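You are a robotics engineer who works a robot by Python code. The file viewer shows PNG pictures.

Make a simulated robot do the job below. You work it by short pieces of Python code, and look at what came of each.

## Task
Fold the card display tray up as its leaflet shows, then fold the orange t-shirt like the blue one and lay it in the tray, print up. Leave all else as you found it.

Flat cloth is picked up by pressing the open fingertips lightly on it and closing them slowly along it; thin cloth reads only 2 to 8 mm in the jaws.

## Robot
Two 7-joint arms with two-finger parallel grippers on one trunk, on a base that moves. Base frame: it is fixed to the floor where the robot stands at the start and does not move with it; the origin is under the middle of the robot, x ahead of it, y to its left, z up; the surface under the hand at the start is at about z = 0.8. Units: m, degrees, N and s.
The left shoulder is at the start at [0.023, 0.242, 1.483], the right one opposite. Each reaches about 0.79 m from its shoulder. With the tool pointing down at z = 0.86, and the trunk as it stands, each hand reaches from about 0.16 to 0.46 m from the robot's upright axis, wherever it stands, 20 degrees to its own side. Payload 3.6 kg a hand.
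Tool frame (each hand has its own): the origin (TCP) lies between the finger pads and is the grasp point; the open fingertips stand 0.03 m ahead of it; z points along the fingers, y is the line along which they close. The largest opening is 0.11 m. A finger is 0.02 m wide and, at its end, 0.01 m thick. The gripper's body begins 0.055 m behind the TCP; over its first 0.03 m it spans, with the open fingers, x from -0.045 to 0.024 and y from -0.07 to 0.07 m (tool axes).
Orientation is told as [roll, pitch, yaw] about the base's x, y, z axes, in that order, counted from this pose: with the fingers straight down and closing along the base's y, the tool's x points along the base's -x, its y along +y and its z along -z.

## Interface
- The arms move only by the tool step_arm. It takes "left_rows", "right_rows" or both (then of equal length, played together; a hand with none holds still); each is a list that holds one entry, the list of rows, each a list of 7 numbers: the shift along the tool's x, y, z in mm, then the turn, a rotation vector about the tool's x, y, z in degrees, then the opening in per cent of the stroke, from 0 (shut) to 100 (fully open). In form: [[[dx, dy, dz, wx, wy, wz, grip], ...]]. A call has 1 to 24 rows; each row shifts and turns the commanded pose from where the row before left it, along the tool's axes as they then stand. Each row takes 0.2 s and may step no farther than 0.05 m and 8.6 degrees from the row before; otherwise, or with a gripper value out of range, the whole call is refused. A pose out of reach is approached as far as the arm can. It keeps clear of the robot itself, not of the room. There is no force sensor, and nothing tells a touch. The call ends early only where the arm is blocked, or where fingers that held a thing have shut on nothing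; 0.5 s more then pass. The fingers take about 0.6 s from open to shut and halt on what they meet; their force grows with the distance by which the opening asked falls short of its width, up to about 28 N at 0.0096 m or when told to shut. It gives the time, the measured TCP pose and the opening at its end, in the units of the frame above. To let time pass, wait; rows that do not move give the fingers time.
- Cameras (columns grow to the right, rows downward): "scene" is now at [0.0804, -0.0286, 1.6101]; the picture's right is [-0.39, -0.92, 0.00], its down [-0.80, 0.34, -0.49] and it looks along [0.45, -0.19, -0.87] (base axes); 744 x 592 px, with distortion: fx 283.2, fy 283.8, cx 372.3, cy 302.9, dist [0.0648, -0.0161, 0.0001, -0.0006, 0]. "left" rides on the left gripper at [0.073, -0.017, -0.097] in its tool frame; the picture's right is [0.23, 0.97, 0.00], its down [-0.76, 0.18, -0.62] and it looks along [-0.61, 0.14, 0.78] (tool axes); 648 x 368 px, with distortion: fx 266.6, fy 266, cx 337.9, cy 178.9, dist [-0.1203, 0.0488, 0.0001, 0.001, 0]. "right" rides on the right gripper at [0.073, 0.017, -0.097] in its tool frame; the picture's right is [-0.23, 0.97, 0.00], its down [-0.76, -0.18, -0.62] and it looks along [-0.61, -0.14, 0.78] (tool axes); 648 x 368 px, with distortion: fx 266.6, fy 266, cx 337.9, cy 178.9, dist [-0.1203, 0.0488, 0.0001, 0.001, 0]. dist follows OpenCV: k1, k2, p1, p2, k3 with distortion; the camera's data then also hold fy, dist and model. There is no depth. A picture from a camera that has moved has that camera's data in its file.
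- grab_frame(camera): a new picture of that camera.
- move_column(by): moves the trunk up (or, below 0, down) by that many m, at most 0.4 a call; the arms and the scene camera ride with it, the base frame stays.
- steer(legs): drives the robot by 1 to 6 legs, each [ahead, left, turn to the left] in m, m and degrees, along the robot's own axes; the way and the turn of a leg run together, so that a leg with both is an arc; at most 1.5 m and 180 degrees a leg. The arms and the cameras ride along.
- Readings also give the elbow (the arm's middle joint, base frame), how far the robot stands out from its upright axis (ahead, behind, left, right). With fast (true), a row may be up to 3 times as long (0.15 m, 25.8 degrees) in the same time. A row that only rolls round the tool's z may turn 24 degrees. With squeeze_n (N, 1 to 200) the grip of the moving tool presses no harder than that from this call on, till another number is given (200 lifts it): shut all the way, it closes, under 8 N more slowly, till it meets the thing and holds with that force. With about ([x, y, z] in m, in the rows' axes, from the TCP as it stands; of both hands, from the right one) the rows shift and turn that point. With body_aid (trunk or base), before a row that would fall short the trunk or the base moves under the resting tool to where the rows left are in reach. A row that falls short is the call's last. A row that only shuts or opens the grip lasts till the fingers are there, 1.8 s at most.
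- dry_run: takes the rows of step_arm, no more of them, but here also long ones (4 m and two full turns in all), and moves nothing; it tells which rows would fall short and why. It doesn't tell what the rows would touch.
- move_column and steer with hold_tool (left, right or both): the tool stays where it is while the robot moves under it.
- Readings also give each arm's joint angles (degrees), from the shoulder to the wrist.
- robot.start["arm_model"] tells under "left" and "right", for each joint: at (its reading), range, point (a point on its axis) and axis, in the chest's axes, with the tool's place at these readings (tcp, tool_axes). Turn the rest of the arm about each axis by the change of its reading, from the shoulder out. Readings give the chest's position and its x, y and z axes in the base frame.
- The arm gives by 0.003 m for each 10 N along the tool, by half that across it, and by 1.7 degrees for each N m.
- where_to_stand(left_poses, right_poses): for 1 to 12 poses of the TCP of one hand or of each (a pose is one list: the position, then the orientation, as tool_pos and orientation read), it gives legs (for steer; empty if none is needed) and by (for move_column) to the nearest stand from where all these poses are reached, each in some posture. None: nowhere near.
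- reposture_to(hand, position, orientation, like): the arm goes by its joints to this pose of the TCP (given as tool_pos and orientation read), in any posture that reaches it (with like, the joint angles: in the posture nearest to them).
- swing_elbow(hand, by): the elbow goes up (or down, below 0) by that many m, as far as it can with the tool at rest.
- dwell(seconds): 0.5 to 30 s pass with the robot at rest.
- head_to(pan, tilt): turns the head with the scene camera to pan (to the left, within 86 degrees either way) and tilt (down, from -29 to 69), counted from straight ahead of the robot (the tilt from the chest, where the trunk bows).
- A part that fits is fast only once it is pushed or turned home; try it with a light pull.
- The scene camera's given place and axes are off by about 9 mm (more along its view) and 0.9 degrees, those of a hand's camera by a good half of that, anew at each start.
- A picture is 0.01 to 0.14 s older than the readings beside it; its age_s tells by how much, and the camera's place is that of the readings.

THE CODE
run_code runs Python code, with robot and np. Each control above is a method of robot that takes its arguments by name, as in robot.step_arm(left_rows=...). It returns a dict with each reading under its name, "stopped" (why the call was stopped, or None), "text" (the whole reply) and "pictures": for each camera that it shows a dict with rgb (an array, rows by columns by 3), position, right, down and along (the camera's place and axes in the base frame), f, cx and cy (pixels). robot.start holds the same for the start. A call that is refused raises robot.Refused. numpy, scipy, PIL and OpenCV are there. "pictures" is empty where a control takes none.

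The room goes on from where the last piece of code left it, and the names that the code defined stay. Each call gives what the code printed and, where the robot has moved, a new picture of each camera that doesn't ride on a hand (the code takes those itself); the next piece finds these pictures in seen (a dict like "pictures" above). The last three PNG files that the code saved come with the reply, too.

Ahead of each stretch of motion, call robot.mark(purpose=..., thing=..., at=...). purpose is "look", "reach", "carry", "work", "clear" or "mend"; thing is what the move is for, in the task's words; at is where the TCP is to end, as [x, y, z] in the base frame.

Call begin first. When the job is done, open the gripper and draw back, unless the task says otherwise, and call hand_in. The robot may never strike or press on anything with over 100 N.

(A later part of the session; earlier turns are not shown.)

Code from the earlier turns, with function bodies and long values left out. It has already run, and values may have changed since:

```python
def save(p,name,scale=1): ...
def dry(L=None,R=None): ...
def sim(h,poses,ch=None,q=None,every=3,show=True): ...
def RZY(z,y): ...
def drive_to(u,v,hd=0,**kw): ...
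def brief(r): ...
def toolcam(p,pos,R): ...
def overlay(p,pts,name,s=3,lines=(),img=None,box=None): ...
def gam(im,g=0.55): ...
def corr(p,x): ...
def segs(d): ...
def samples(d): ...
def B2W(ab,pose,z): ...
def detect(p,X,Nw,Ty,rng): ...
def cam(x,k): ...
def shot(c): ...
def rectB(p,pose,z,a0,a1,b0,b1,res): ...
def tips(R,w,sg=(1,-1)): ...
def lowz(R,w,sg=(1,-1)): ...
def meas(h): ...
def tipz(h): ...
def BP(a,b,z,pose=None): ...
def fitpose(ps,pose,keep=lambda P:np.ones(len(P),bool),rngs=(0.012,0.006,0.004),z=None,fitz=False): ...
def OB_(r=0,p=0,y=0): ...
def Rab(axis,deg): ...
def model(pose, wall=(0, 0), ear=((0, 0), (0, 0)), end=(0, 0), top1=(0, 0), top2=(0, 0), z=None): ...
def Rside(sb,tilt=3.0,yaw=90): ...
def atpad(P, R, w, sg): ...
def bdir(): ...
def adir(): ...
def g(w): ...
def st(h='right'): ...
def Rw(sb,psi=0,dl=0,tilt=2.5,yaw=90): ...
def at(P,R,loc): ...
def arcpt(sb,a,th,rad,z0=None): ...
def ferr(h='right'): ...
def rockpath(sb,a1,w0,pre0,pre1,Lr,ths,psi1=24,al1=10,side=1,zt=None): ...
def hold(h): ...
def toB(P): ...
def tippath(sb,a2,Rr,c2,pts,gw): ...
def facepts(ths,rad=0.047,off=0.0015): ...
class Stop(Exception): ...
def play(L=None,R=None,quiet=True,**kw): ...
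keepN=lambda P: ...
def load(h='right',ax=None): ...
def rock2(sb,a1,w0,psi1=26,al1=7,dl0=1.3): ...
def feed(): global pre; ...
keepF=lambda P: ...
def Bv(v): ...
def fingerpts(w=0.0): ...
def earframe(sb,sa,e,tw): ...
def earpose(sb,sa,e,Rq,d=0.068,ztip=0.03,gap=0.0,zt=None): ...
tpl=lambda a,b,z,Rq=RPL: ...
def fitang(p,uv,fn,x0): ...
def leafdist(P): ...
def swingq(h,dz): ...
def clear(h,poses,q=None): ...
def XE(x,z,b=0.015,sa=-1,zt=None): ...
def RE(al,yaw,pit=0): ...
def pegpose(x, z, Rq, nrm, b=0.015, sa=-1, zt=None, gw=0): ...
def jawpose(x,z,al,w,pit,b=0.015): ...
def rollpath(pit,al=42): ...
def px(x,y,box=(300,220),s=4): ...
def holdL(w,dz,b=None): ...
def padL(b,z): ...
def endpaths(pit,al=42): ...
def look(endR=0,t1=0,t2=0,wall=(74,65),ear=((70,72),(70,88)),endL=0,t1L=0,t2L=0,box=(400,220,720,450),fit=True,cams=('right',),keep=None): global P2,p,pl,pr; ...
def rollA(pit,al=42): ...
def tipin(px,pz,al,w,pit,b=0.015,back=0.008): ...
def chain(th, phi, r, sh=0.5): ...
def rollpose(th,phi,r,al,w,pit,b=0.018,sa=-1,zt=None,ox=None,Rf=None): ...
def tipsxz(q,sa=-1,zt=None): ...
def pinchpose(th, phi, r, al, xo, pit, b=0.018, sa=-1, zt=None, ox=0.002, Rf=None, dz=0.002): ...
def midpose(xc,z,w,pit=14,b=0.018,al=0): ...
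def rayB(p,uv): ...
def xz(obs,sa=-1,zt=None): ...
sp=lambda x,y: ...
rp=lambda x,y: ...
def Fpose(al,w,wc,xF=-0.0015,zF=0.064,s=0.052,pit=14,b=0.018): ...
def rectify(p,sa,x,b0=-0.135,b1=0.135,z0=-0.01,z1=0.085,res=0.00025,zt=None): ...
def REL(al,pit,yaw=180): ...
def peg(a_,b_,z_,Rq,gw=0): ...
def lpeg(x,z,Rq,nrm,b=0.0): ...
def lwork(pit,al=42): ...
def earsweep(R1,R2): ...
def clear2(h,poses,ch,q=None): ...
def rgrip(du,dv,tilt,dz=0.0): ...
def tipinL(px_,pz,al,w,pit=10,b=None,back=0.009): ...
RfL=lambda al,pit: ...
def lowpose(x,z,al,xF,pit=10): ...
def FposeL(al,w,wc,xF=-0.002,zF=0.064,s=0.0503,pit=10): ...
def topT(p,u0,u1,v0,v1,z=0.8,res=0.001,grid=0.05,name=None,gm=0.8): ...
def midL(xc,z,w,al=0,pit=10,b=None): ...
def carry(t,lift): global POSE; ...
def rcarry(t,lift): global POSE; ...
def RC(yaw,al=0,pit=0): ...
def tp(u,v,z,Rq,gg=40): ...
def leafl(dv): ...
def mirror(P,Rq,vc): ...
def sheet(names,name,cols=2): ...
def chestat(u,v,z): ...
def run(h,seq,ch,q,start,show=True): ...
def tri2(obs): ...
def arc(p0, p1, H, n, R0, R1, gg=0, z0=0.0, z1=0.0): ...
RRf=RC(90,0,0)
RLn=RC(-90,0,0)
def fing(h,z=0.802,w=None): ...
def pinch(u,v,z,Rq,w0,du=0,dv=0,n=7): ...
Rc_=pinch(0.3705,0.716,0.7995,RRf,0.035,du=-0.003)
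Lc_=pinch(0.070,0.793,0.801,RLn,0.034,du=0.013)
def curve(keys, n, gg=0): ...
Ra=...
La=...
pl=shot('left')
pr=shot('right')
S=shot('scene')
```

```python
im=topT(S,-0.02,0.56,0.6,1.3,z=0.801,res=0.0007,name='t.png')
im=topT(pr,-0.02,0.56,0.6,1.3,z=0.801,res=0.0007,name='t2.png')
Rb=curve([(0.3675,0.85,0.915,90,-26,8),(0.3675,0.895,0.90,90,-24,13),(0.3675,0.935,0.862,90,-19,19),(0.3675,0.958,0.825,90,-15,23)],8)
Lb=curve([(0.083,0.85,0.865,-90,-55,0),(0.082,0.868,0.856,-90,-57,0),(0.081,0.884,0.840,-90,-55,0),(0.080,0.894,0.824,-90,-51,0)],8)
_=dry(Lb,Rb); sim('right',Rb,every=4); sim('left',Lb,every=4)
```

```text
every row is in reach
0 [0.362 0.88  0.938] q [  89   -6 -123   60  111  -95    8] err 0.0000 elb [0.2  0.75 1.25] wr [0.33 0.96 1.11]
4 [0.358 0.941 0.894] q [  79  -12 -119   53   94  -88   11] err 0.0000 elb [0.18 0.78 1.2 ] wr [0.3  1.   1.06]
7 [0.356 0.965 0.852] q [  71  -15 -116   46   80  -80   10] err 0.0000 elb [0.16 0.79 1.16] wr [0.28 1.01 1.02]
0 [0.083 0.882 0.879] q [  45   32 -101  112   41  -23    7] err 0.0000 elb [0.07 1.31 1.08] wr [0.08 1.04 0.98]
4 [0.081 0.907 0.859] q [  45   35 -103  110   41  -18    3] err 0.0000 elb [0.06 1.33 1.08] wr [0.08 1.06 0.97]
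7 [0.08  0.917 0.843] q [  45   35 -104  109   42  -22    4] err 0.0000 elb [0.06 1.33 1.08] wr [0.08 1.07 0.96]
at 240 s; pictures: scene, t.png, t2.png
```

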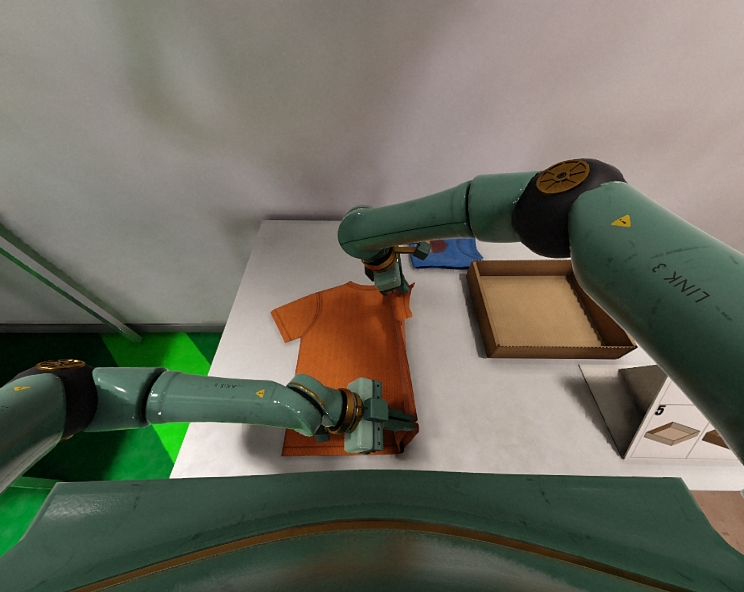

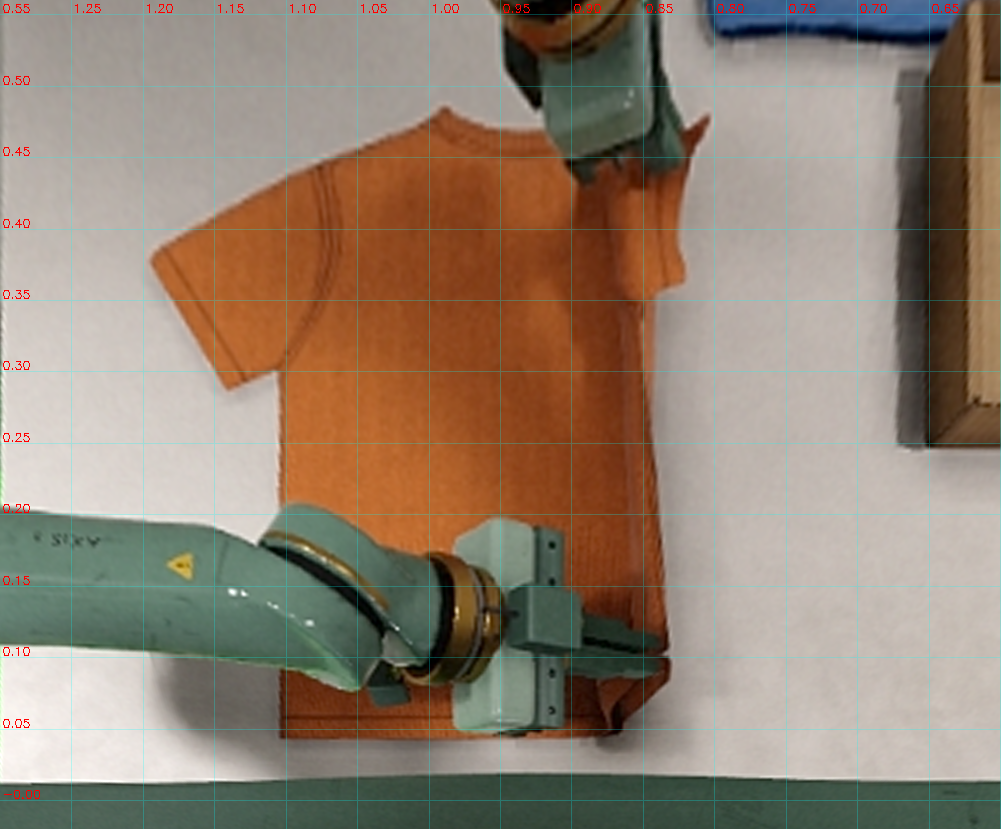

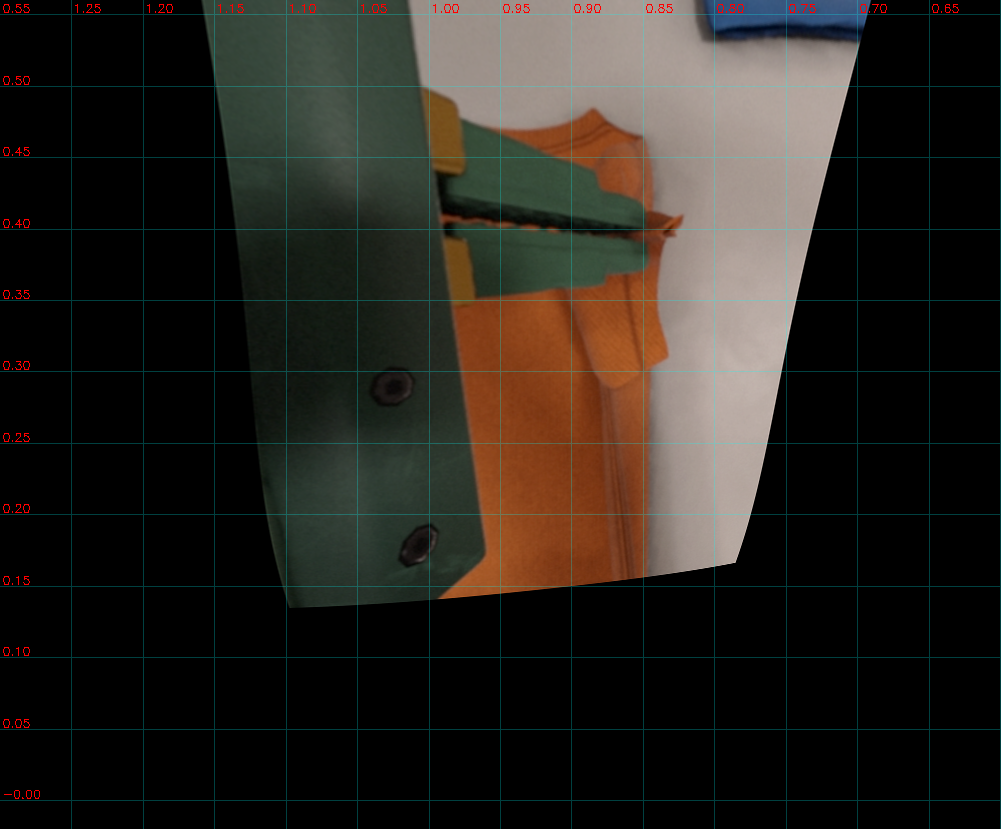

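```python
robot.mark(purpose='work',thing='orange t-shirt: fold right side in',at=Rb[-1][0].tolist())
r=play(Lb,Rb,quiet=False)
pl=shot('left'); pr=shot('right'); S=shot('scene')
save(pl,'l.png',1.5); save(pr,'r.png',1.5); im=topT(S,-0.02,0.56,0.7,1.25,z=0.803,res=0.0006,name='t.png')
```

```text
stopped: None t 241.8 chest [-0.129  0.928  1.292]
  left [0.0802 0.9184 0.8424] [  0.1 -51.1 -90. ] w 0.0034 err mm [ 0.2  1.1 -0.5] deg 0.1 elb [0.06 1.33 1.08] q [  45   36 -104  110   41  -22    5]
  right [0.3554 0.9655 0.8516] [-23.   15.   90.1] w 0.0032 err mm [-0.4  0.3 -0.1] deg 0.1 elb [0.16 0.79 1.17] q [  72  -15 -118   46   82  -79   10]
at 242 s; pictures: scene, l.png, r.png, t.png
```

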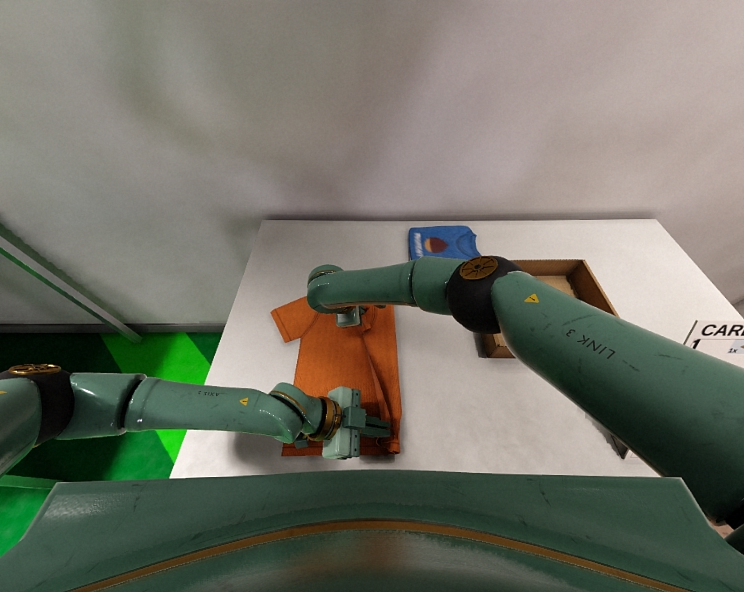

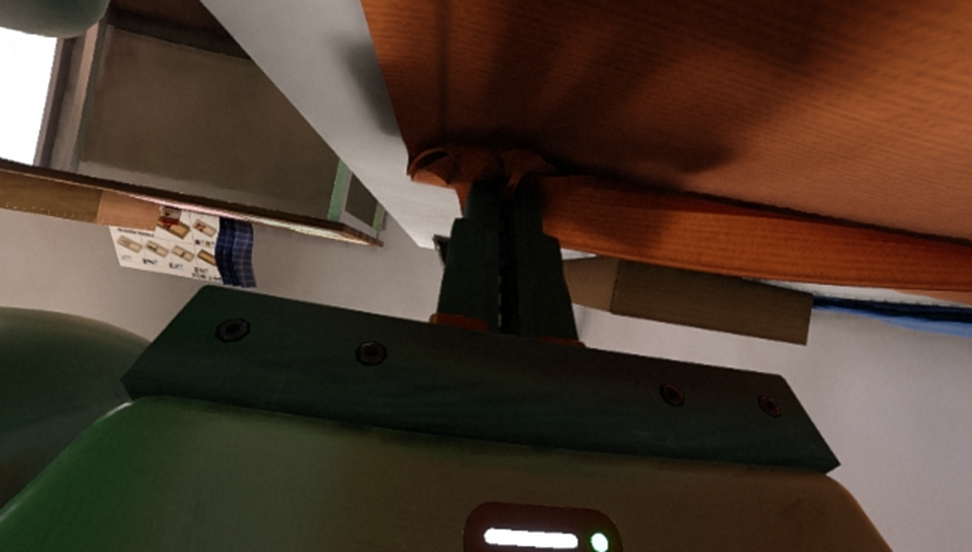

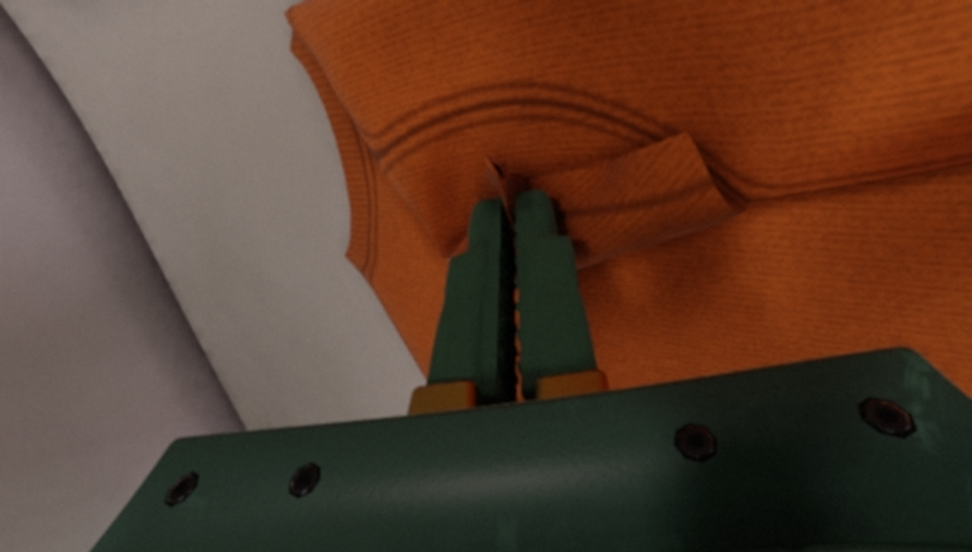

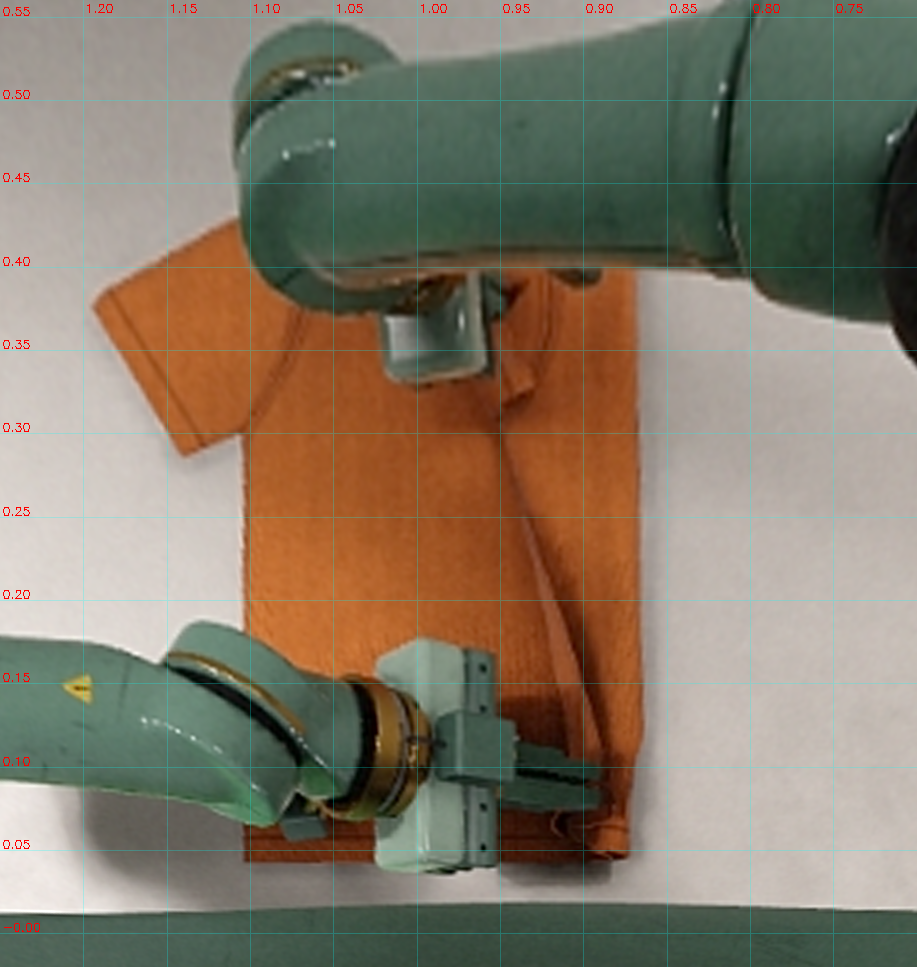

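```python
Rb2=curve([(0.3675,0.958,0.825,90,-15,23),(0.3675,0.915,0.872,90,-24,16),(0.3675,0.872,0.897,90,-30,12),(0.3675,0.898,0.868,90,-30,15),(0.3675,0.926,0.828,90,-26,19)],10)
Lb2=curve([(0.080,0.894,0.824,-90,-51,0),(0.079,0.870,0.843,-90,-56,0),(0.077,0.848,0.850,-90,-60,0),(0.076,0.856,0.841,-90,-58,0),(0.075,0.866,0.828,-90,-53,0)],10)
r_=dry(Lb2,Rb2); sim('right',Rb2,every=4)
if 'every row is in reach' in r_['text']:
    robot.mark(purpose='work',thing='orange t-shirt: set the right fold to width',at=Rb2[-1][0].tolist())
    r=play(Lb2,Rb2,quiet=False)
    pl=shot('left'); pr=shot('right'); S=shot('scene')
    save(pl,'l.png',1.5); save(pr,'r.png',1.5); im=topT(S,-0.02,0.56,0.7,1.25,z=0.803,res=0.0006,name='t.png')
```

```text
every row is in reach
0 [0.357 0.95  0.873] q [  74  -14 -116   48   88  -87    9] err 0.0000 elb [0.17 0.79 1.18] wr [0.29 1.01 1.04]
4 [0.361 0.887 0.922] q [  80   -8 -113   54  101 -107   11] err 0.0000 elb [0.18 0.76 1.2 ] wr [0.32 0.98 1.08]
8 [0.359 0.928 0.871] q [  69  -17 -110   38   85  -98    5] err 0.0000 elb [0.15 0.8  1.16] wr [0.3  1.01 1.03]
9 [0.358 0.938 0.853] q [  66  -19 -109   34   80  -93    3] err 0.0000 elb [0.14 0.81 1.15] wr [0.3  1.02 1.01]
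stopped: None t 244.8 chest [-0.129  0.928  1.292]
  left [0.0757 0.8902 0.8463] [  0.  -53.3 -89.9] w 0.0034 err mm [0.7 0.2 0.2] deg 0.3 elb [0.06 1.31 1.07] q [  42   32 -101  108   39  -23    6]
  right [0.3576 0.939  0.8538] [-19.2  25.9  89.9] w 0.0032 err mm [-0.1  0.6  0.3] deg 0.2 elb [0.14 0.82 1.16] q [  69  -20 -117   34   87  -90    4]
at 245 s; pictures: scene, l.png, r.png, t.png
```

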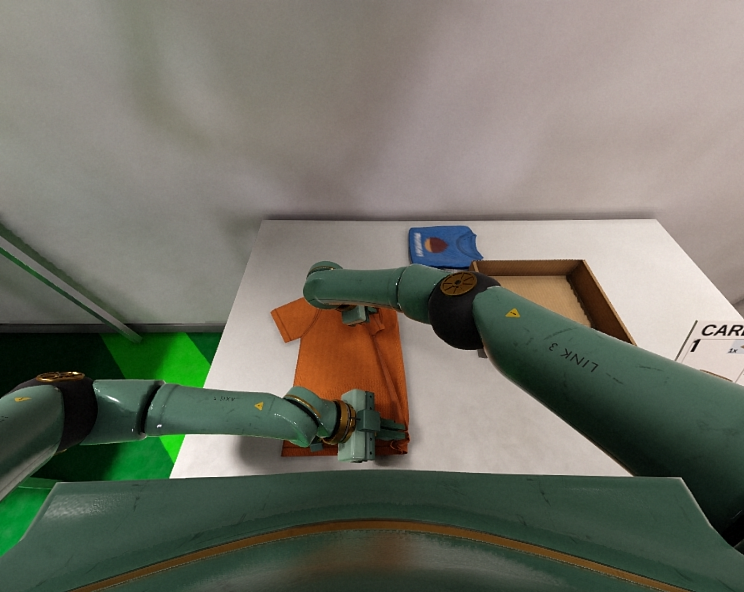

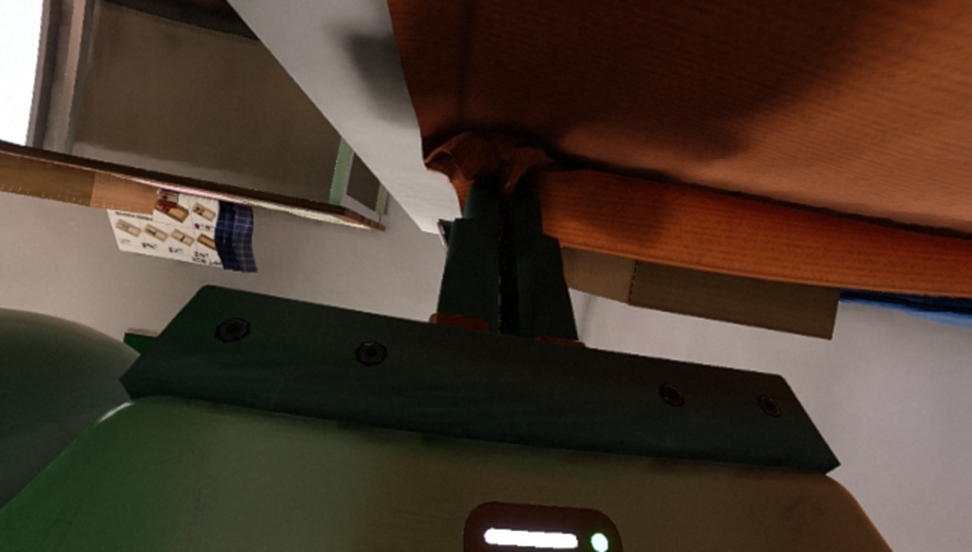

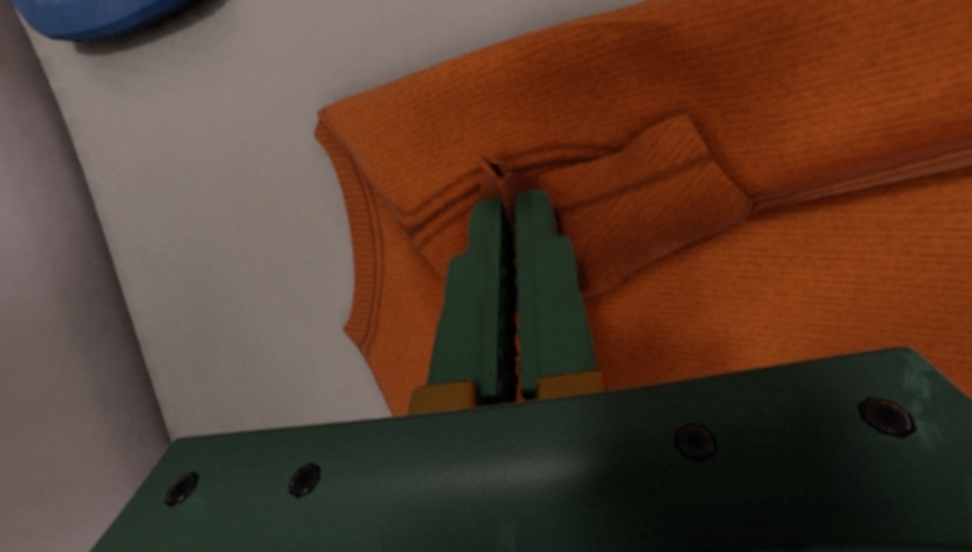

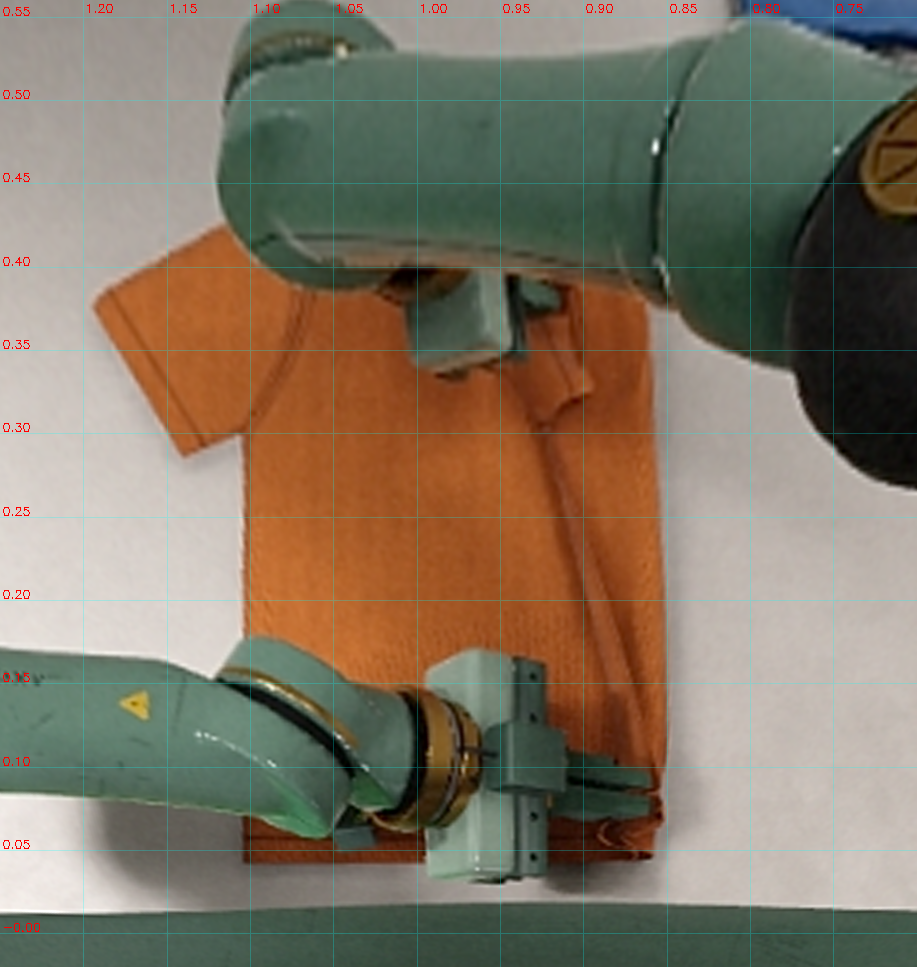

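```python
im=topT(pr,0.15,0.56,0.75,1.1,z=0.805,res=0.0005,name='t.png')
```

```text
at 245 s; pictures: t.png
```

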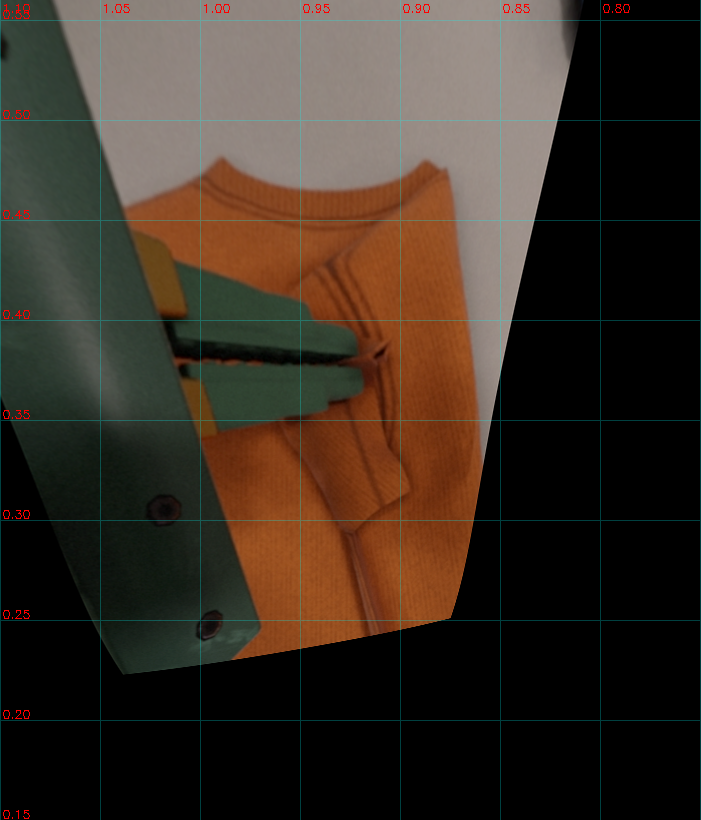

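```python
Lo=curve([(0.075,0.866,0.828,-90,-53,0,0.003),(0.073,0.871,0.826,-90,-52,0,0.016),(0.071,0.884,0.826,-90,-50,0,0.032),(0.071,0.915,0.842,-90,-46,0,0.040),(0.08,0.96,0.875,-90,-38,0,0.040)],8)
robot.mark(purpose='clear',thing='orange t-shirt: right hem corner',at=Lo[-1][0].tolist())
r=play(Lo,None,quiet=False)
pl=shot('left'); pr=shot('right'); S=shot('scene')
save(pl,'l.png',1.5); save(pr,'r.png',1.5); im=topT(S,-0.02,0.56,0.7,1.25,z=0.803,res=0.0006,name='t.png')
```

```text
stopped: None t 247.5 chest [-0.129  0.928  1.292]
  left [0.0814 0.9794 0.8981] [  0.2 -38.1 -90.1] w 0.0404 err mm [ 1.4  0.9 -0.5] deg 0.2 elb [0.07 1.37 1.13] q [  54   46 -103  128   52  -46   14]
  right [0.3576 0.9391 0.8538] [-19.2  25.9  89.9] w 0.0032 err mm [-0.1  0.7  0.3] deg 0.2 elb [0.14 0.82 1.16] q [  69  -20 -117   34   87  -90    4]
at 248 s; pictures: scene, l.png, r.png, t.png
```

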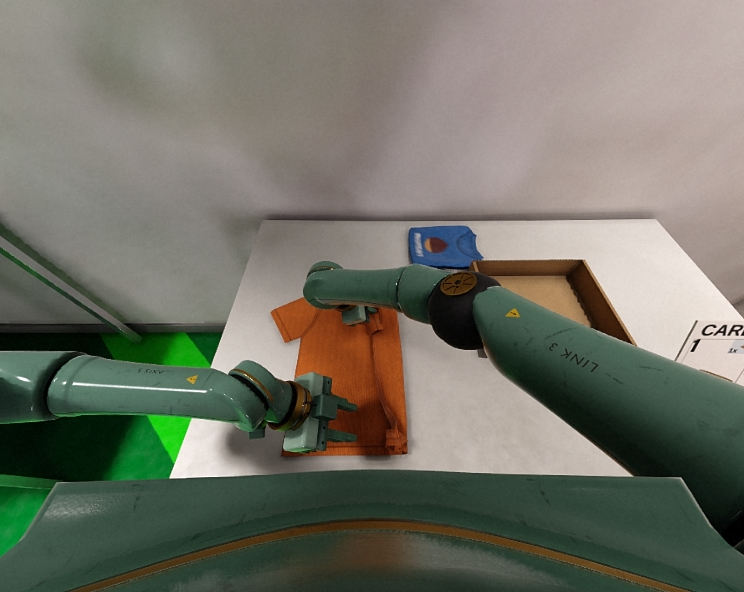

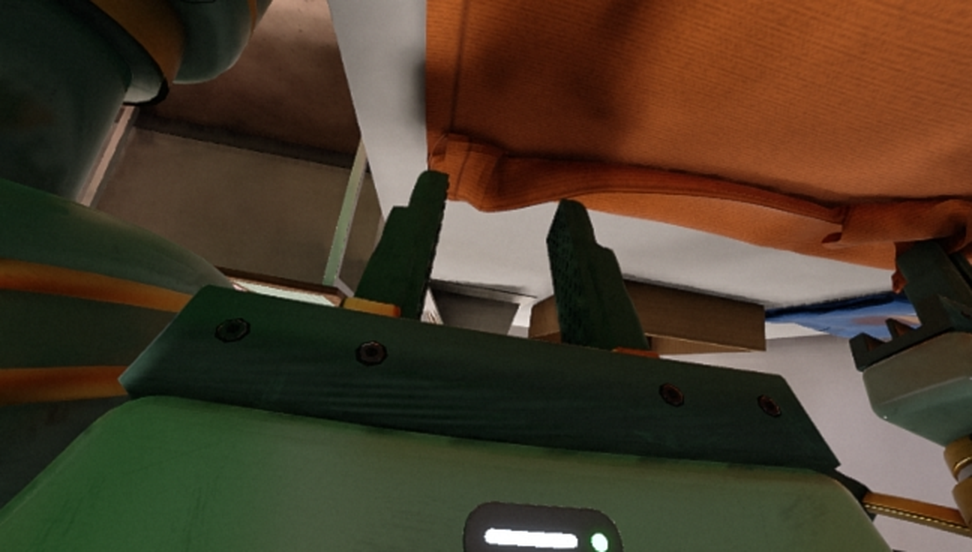

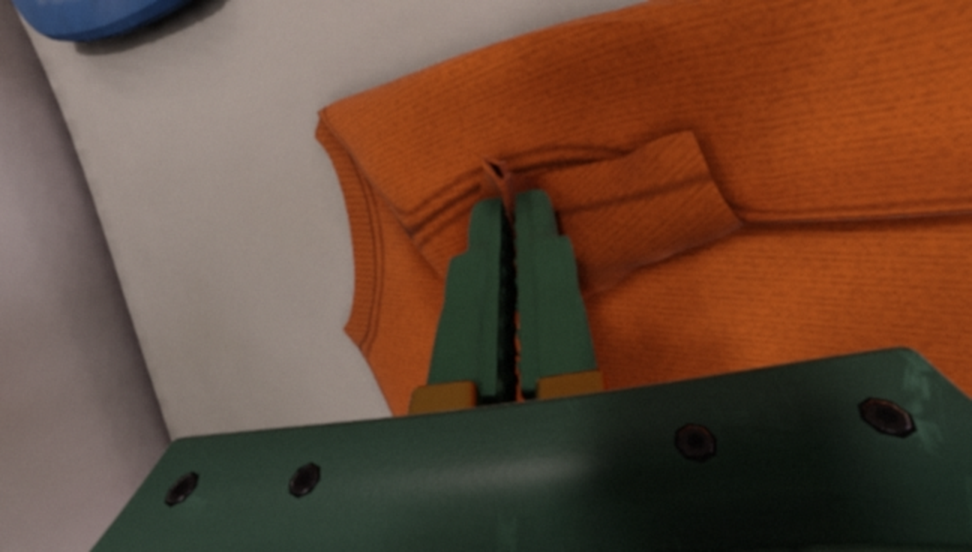

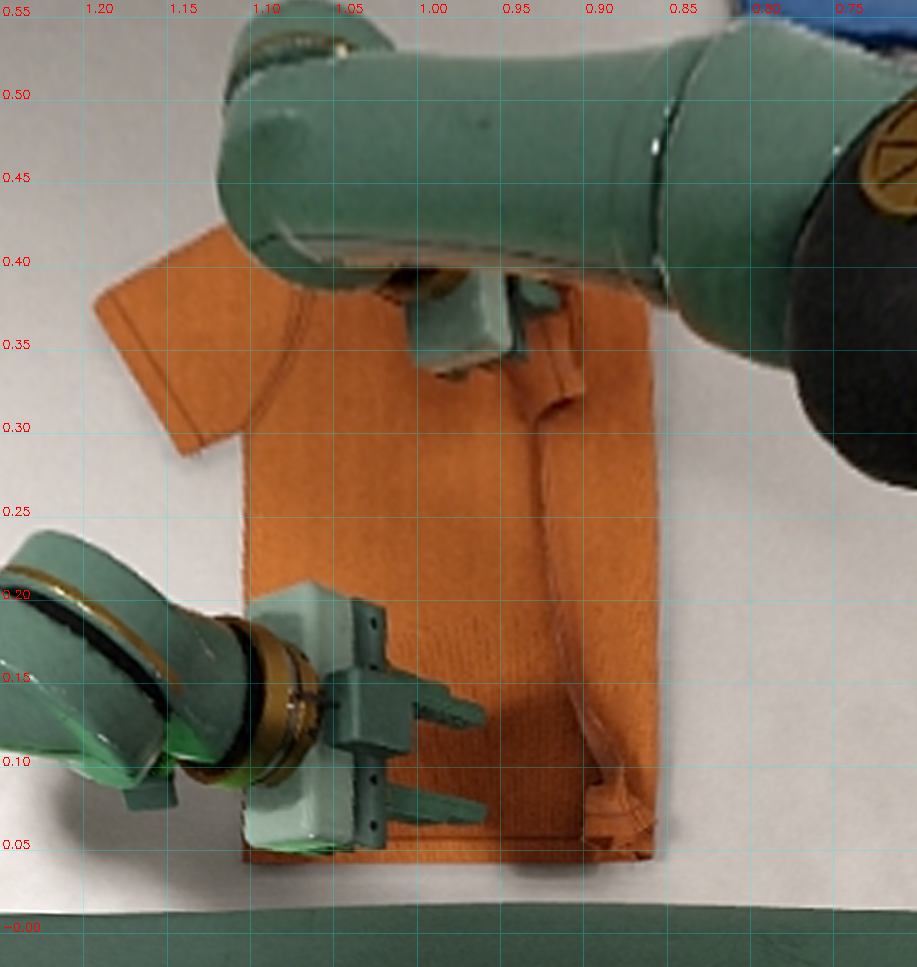

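```python
overlay(S,[],'s.png',10,img=gam(S['rgb'],0.75),box=(350,390,430,465));
overlay(pl,[],'l.png',5,img=gam(pl['rgb'],0.7),box=(260,60,460,170));
```

```text
at 248 s; pictures: s.png, l.png
```

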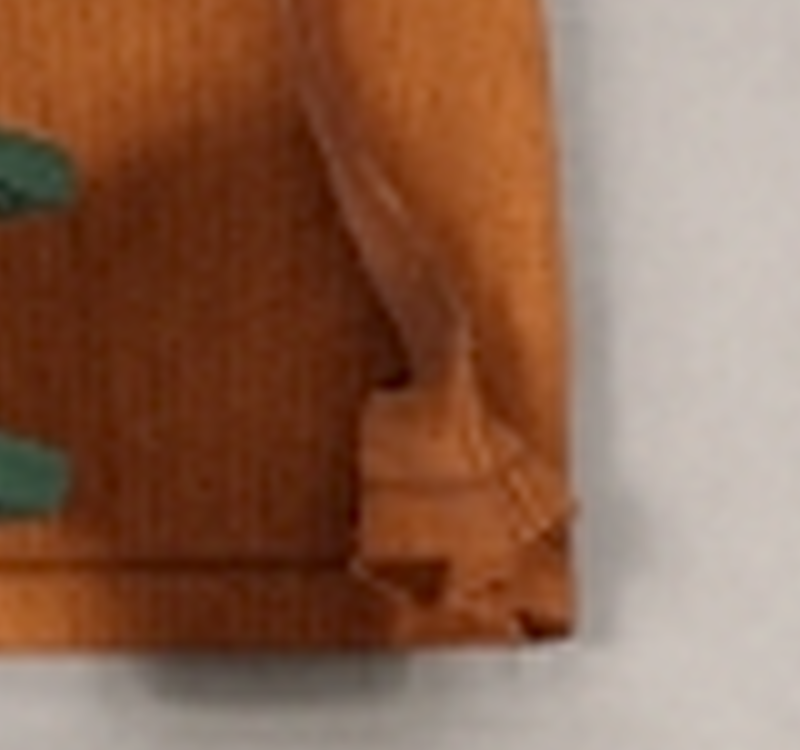

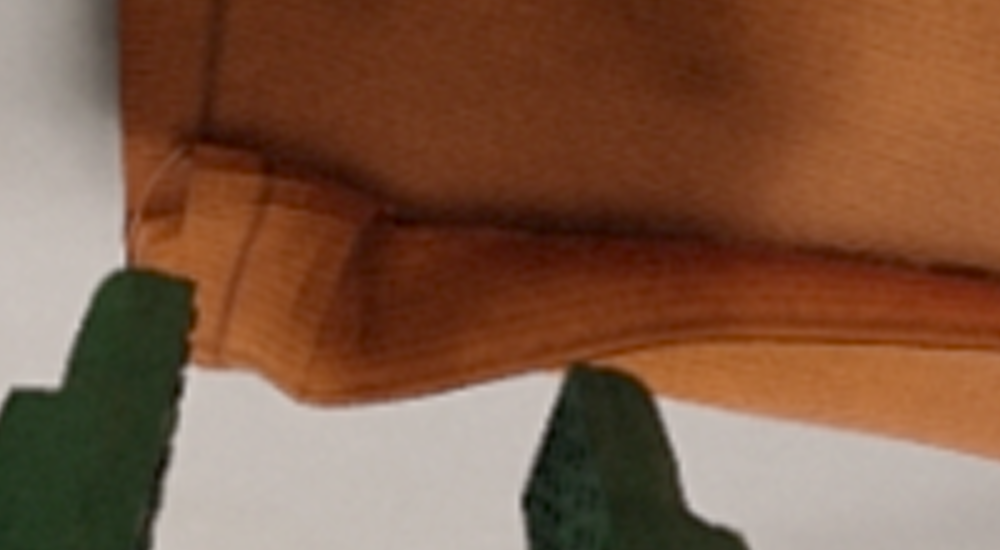

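```python
Rb3=curve([(0.3675,0.926,0.828,90,-26,19),(0.378,0.885,0.882,90,-28,16),(0.392,0.846,0.913,90,-30,14),(0.395,0.880,0.878,90,-29,18),(0.396,0.916,0.826,90,-24,24)],11)
r_=dry(None,Rb3); sim('right',Rb3,every=4)
if 'every row is in reach' in r_['text']:
    robot.mark(purpose='work',thing='orange t-shirt: set the right shoulder fold to width',at=Rb3[-1][0].tolist())
    r=play(None,Rb3,quiet=False)
    pl=shot('left'); pr=shot('right'); S=shot('scene')
    save(pl,'l.png',1.5); im=topT(pr,0.15,0.56,0.75,1.1,z=0.805,res=0.0005,name='t2.png'); im=topT(S,-0.02,0.56,0.7,1.25,z=0.803,res=0.0006,name='t.png')
```

```text
every row is in reach
0 [0.362 0.924 0.876] q [  73  -15 -116   43   90  -95    7] err 0.0000 elb [0.16 0.79 1.17] wr [0.3  1.01 1.04]
4 [0.383 0.863 0.937] q [  82   -4 -112   57   98 -105    9] err 0.0000 elb [0.19 0.73 1.22] wr [0.34 0.95 1.1 ]
8 [0.385 0.903 0.891] q [  73  -12 -111   43   86  -96    4] err 0.0000 elb [0.17 0.78 1.18] wr [0.32 0.99 1.05]
10 [0.384 0.927 0.851] q [  67  -16 -111   34   74  -85    1] err 0.0000 elb [0.15 0.8  1.15] wr [0.31 1.   1.01]
stopped: None t 250.2 chest [-0.129  0.928  1.292]
  left [0.0813 0.9793 0.8982] [  0.2 -38.1 -90.1] w 0.0404 err mm [ 1.3  0.8 -0.4] deg 0.2 elb [0.07 1.37 1.13] q [  54   46 -103  128   52  -46   14]
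  right [0.3831 0.9279 0.8515] [-24.1  24.3  90.1] w 0.0031 err mm [-0.7  0.7  0.5] deg 0.3 elb [0.15 0.8  1.15] q [  68  -17 -116   35   78  -84    2]
at 250 s; pictures: scene, l.png, t2.png, t.png
```

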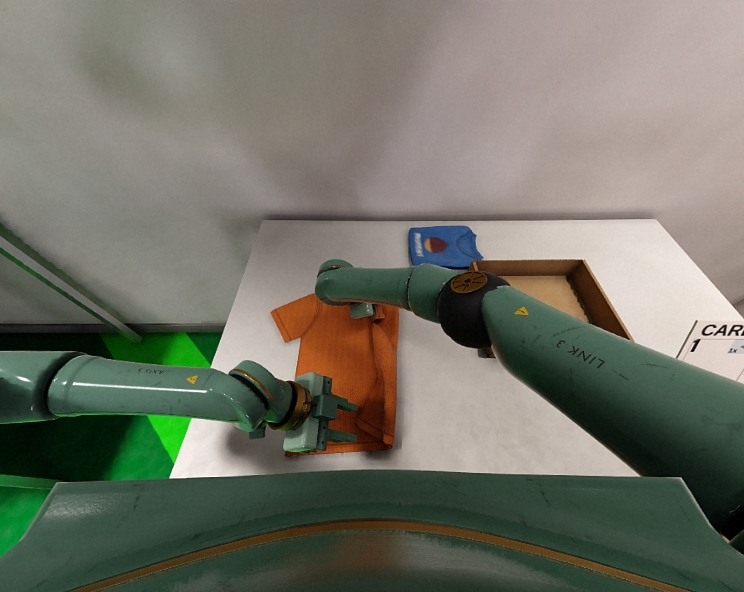

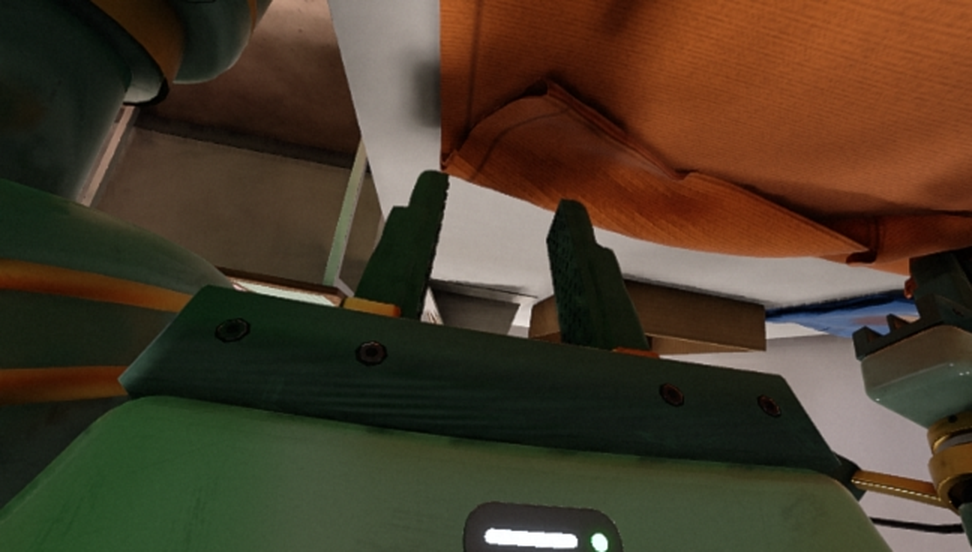

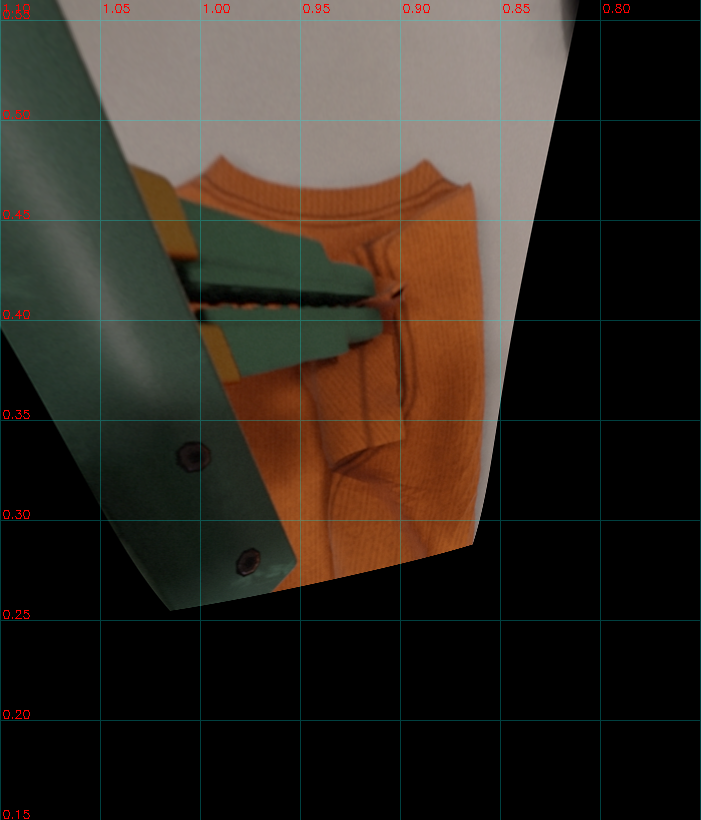

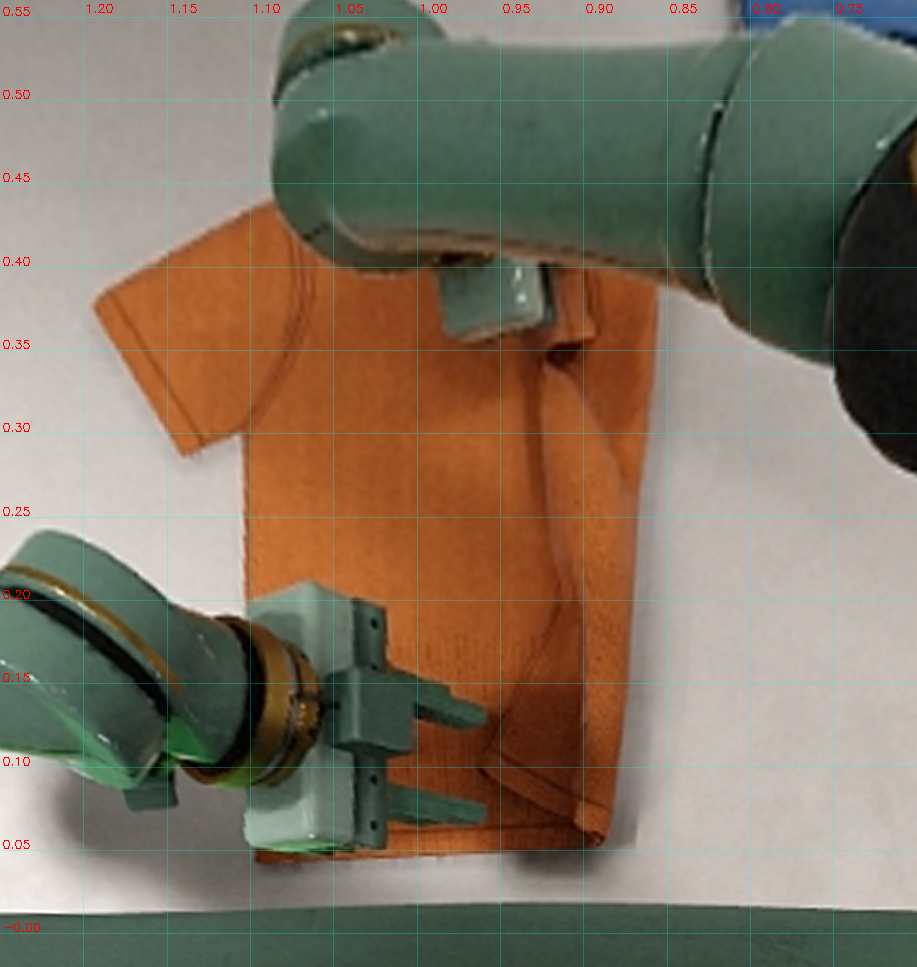

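```python
overlay(S,[],'s.png',7,img=gam(S['rgb'],0.7),box=(320,295,430,465));
overlay(pl,[],'l.png',3,img=gam(pl['rgb'],0.65),box=(260,20,648,220));
overlay(pr,[],'r.png',2,img=gam(pr['rgb'],0.7));
```

```text
at 250 s; pictures: s.png, l.png, r.png
```

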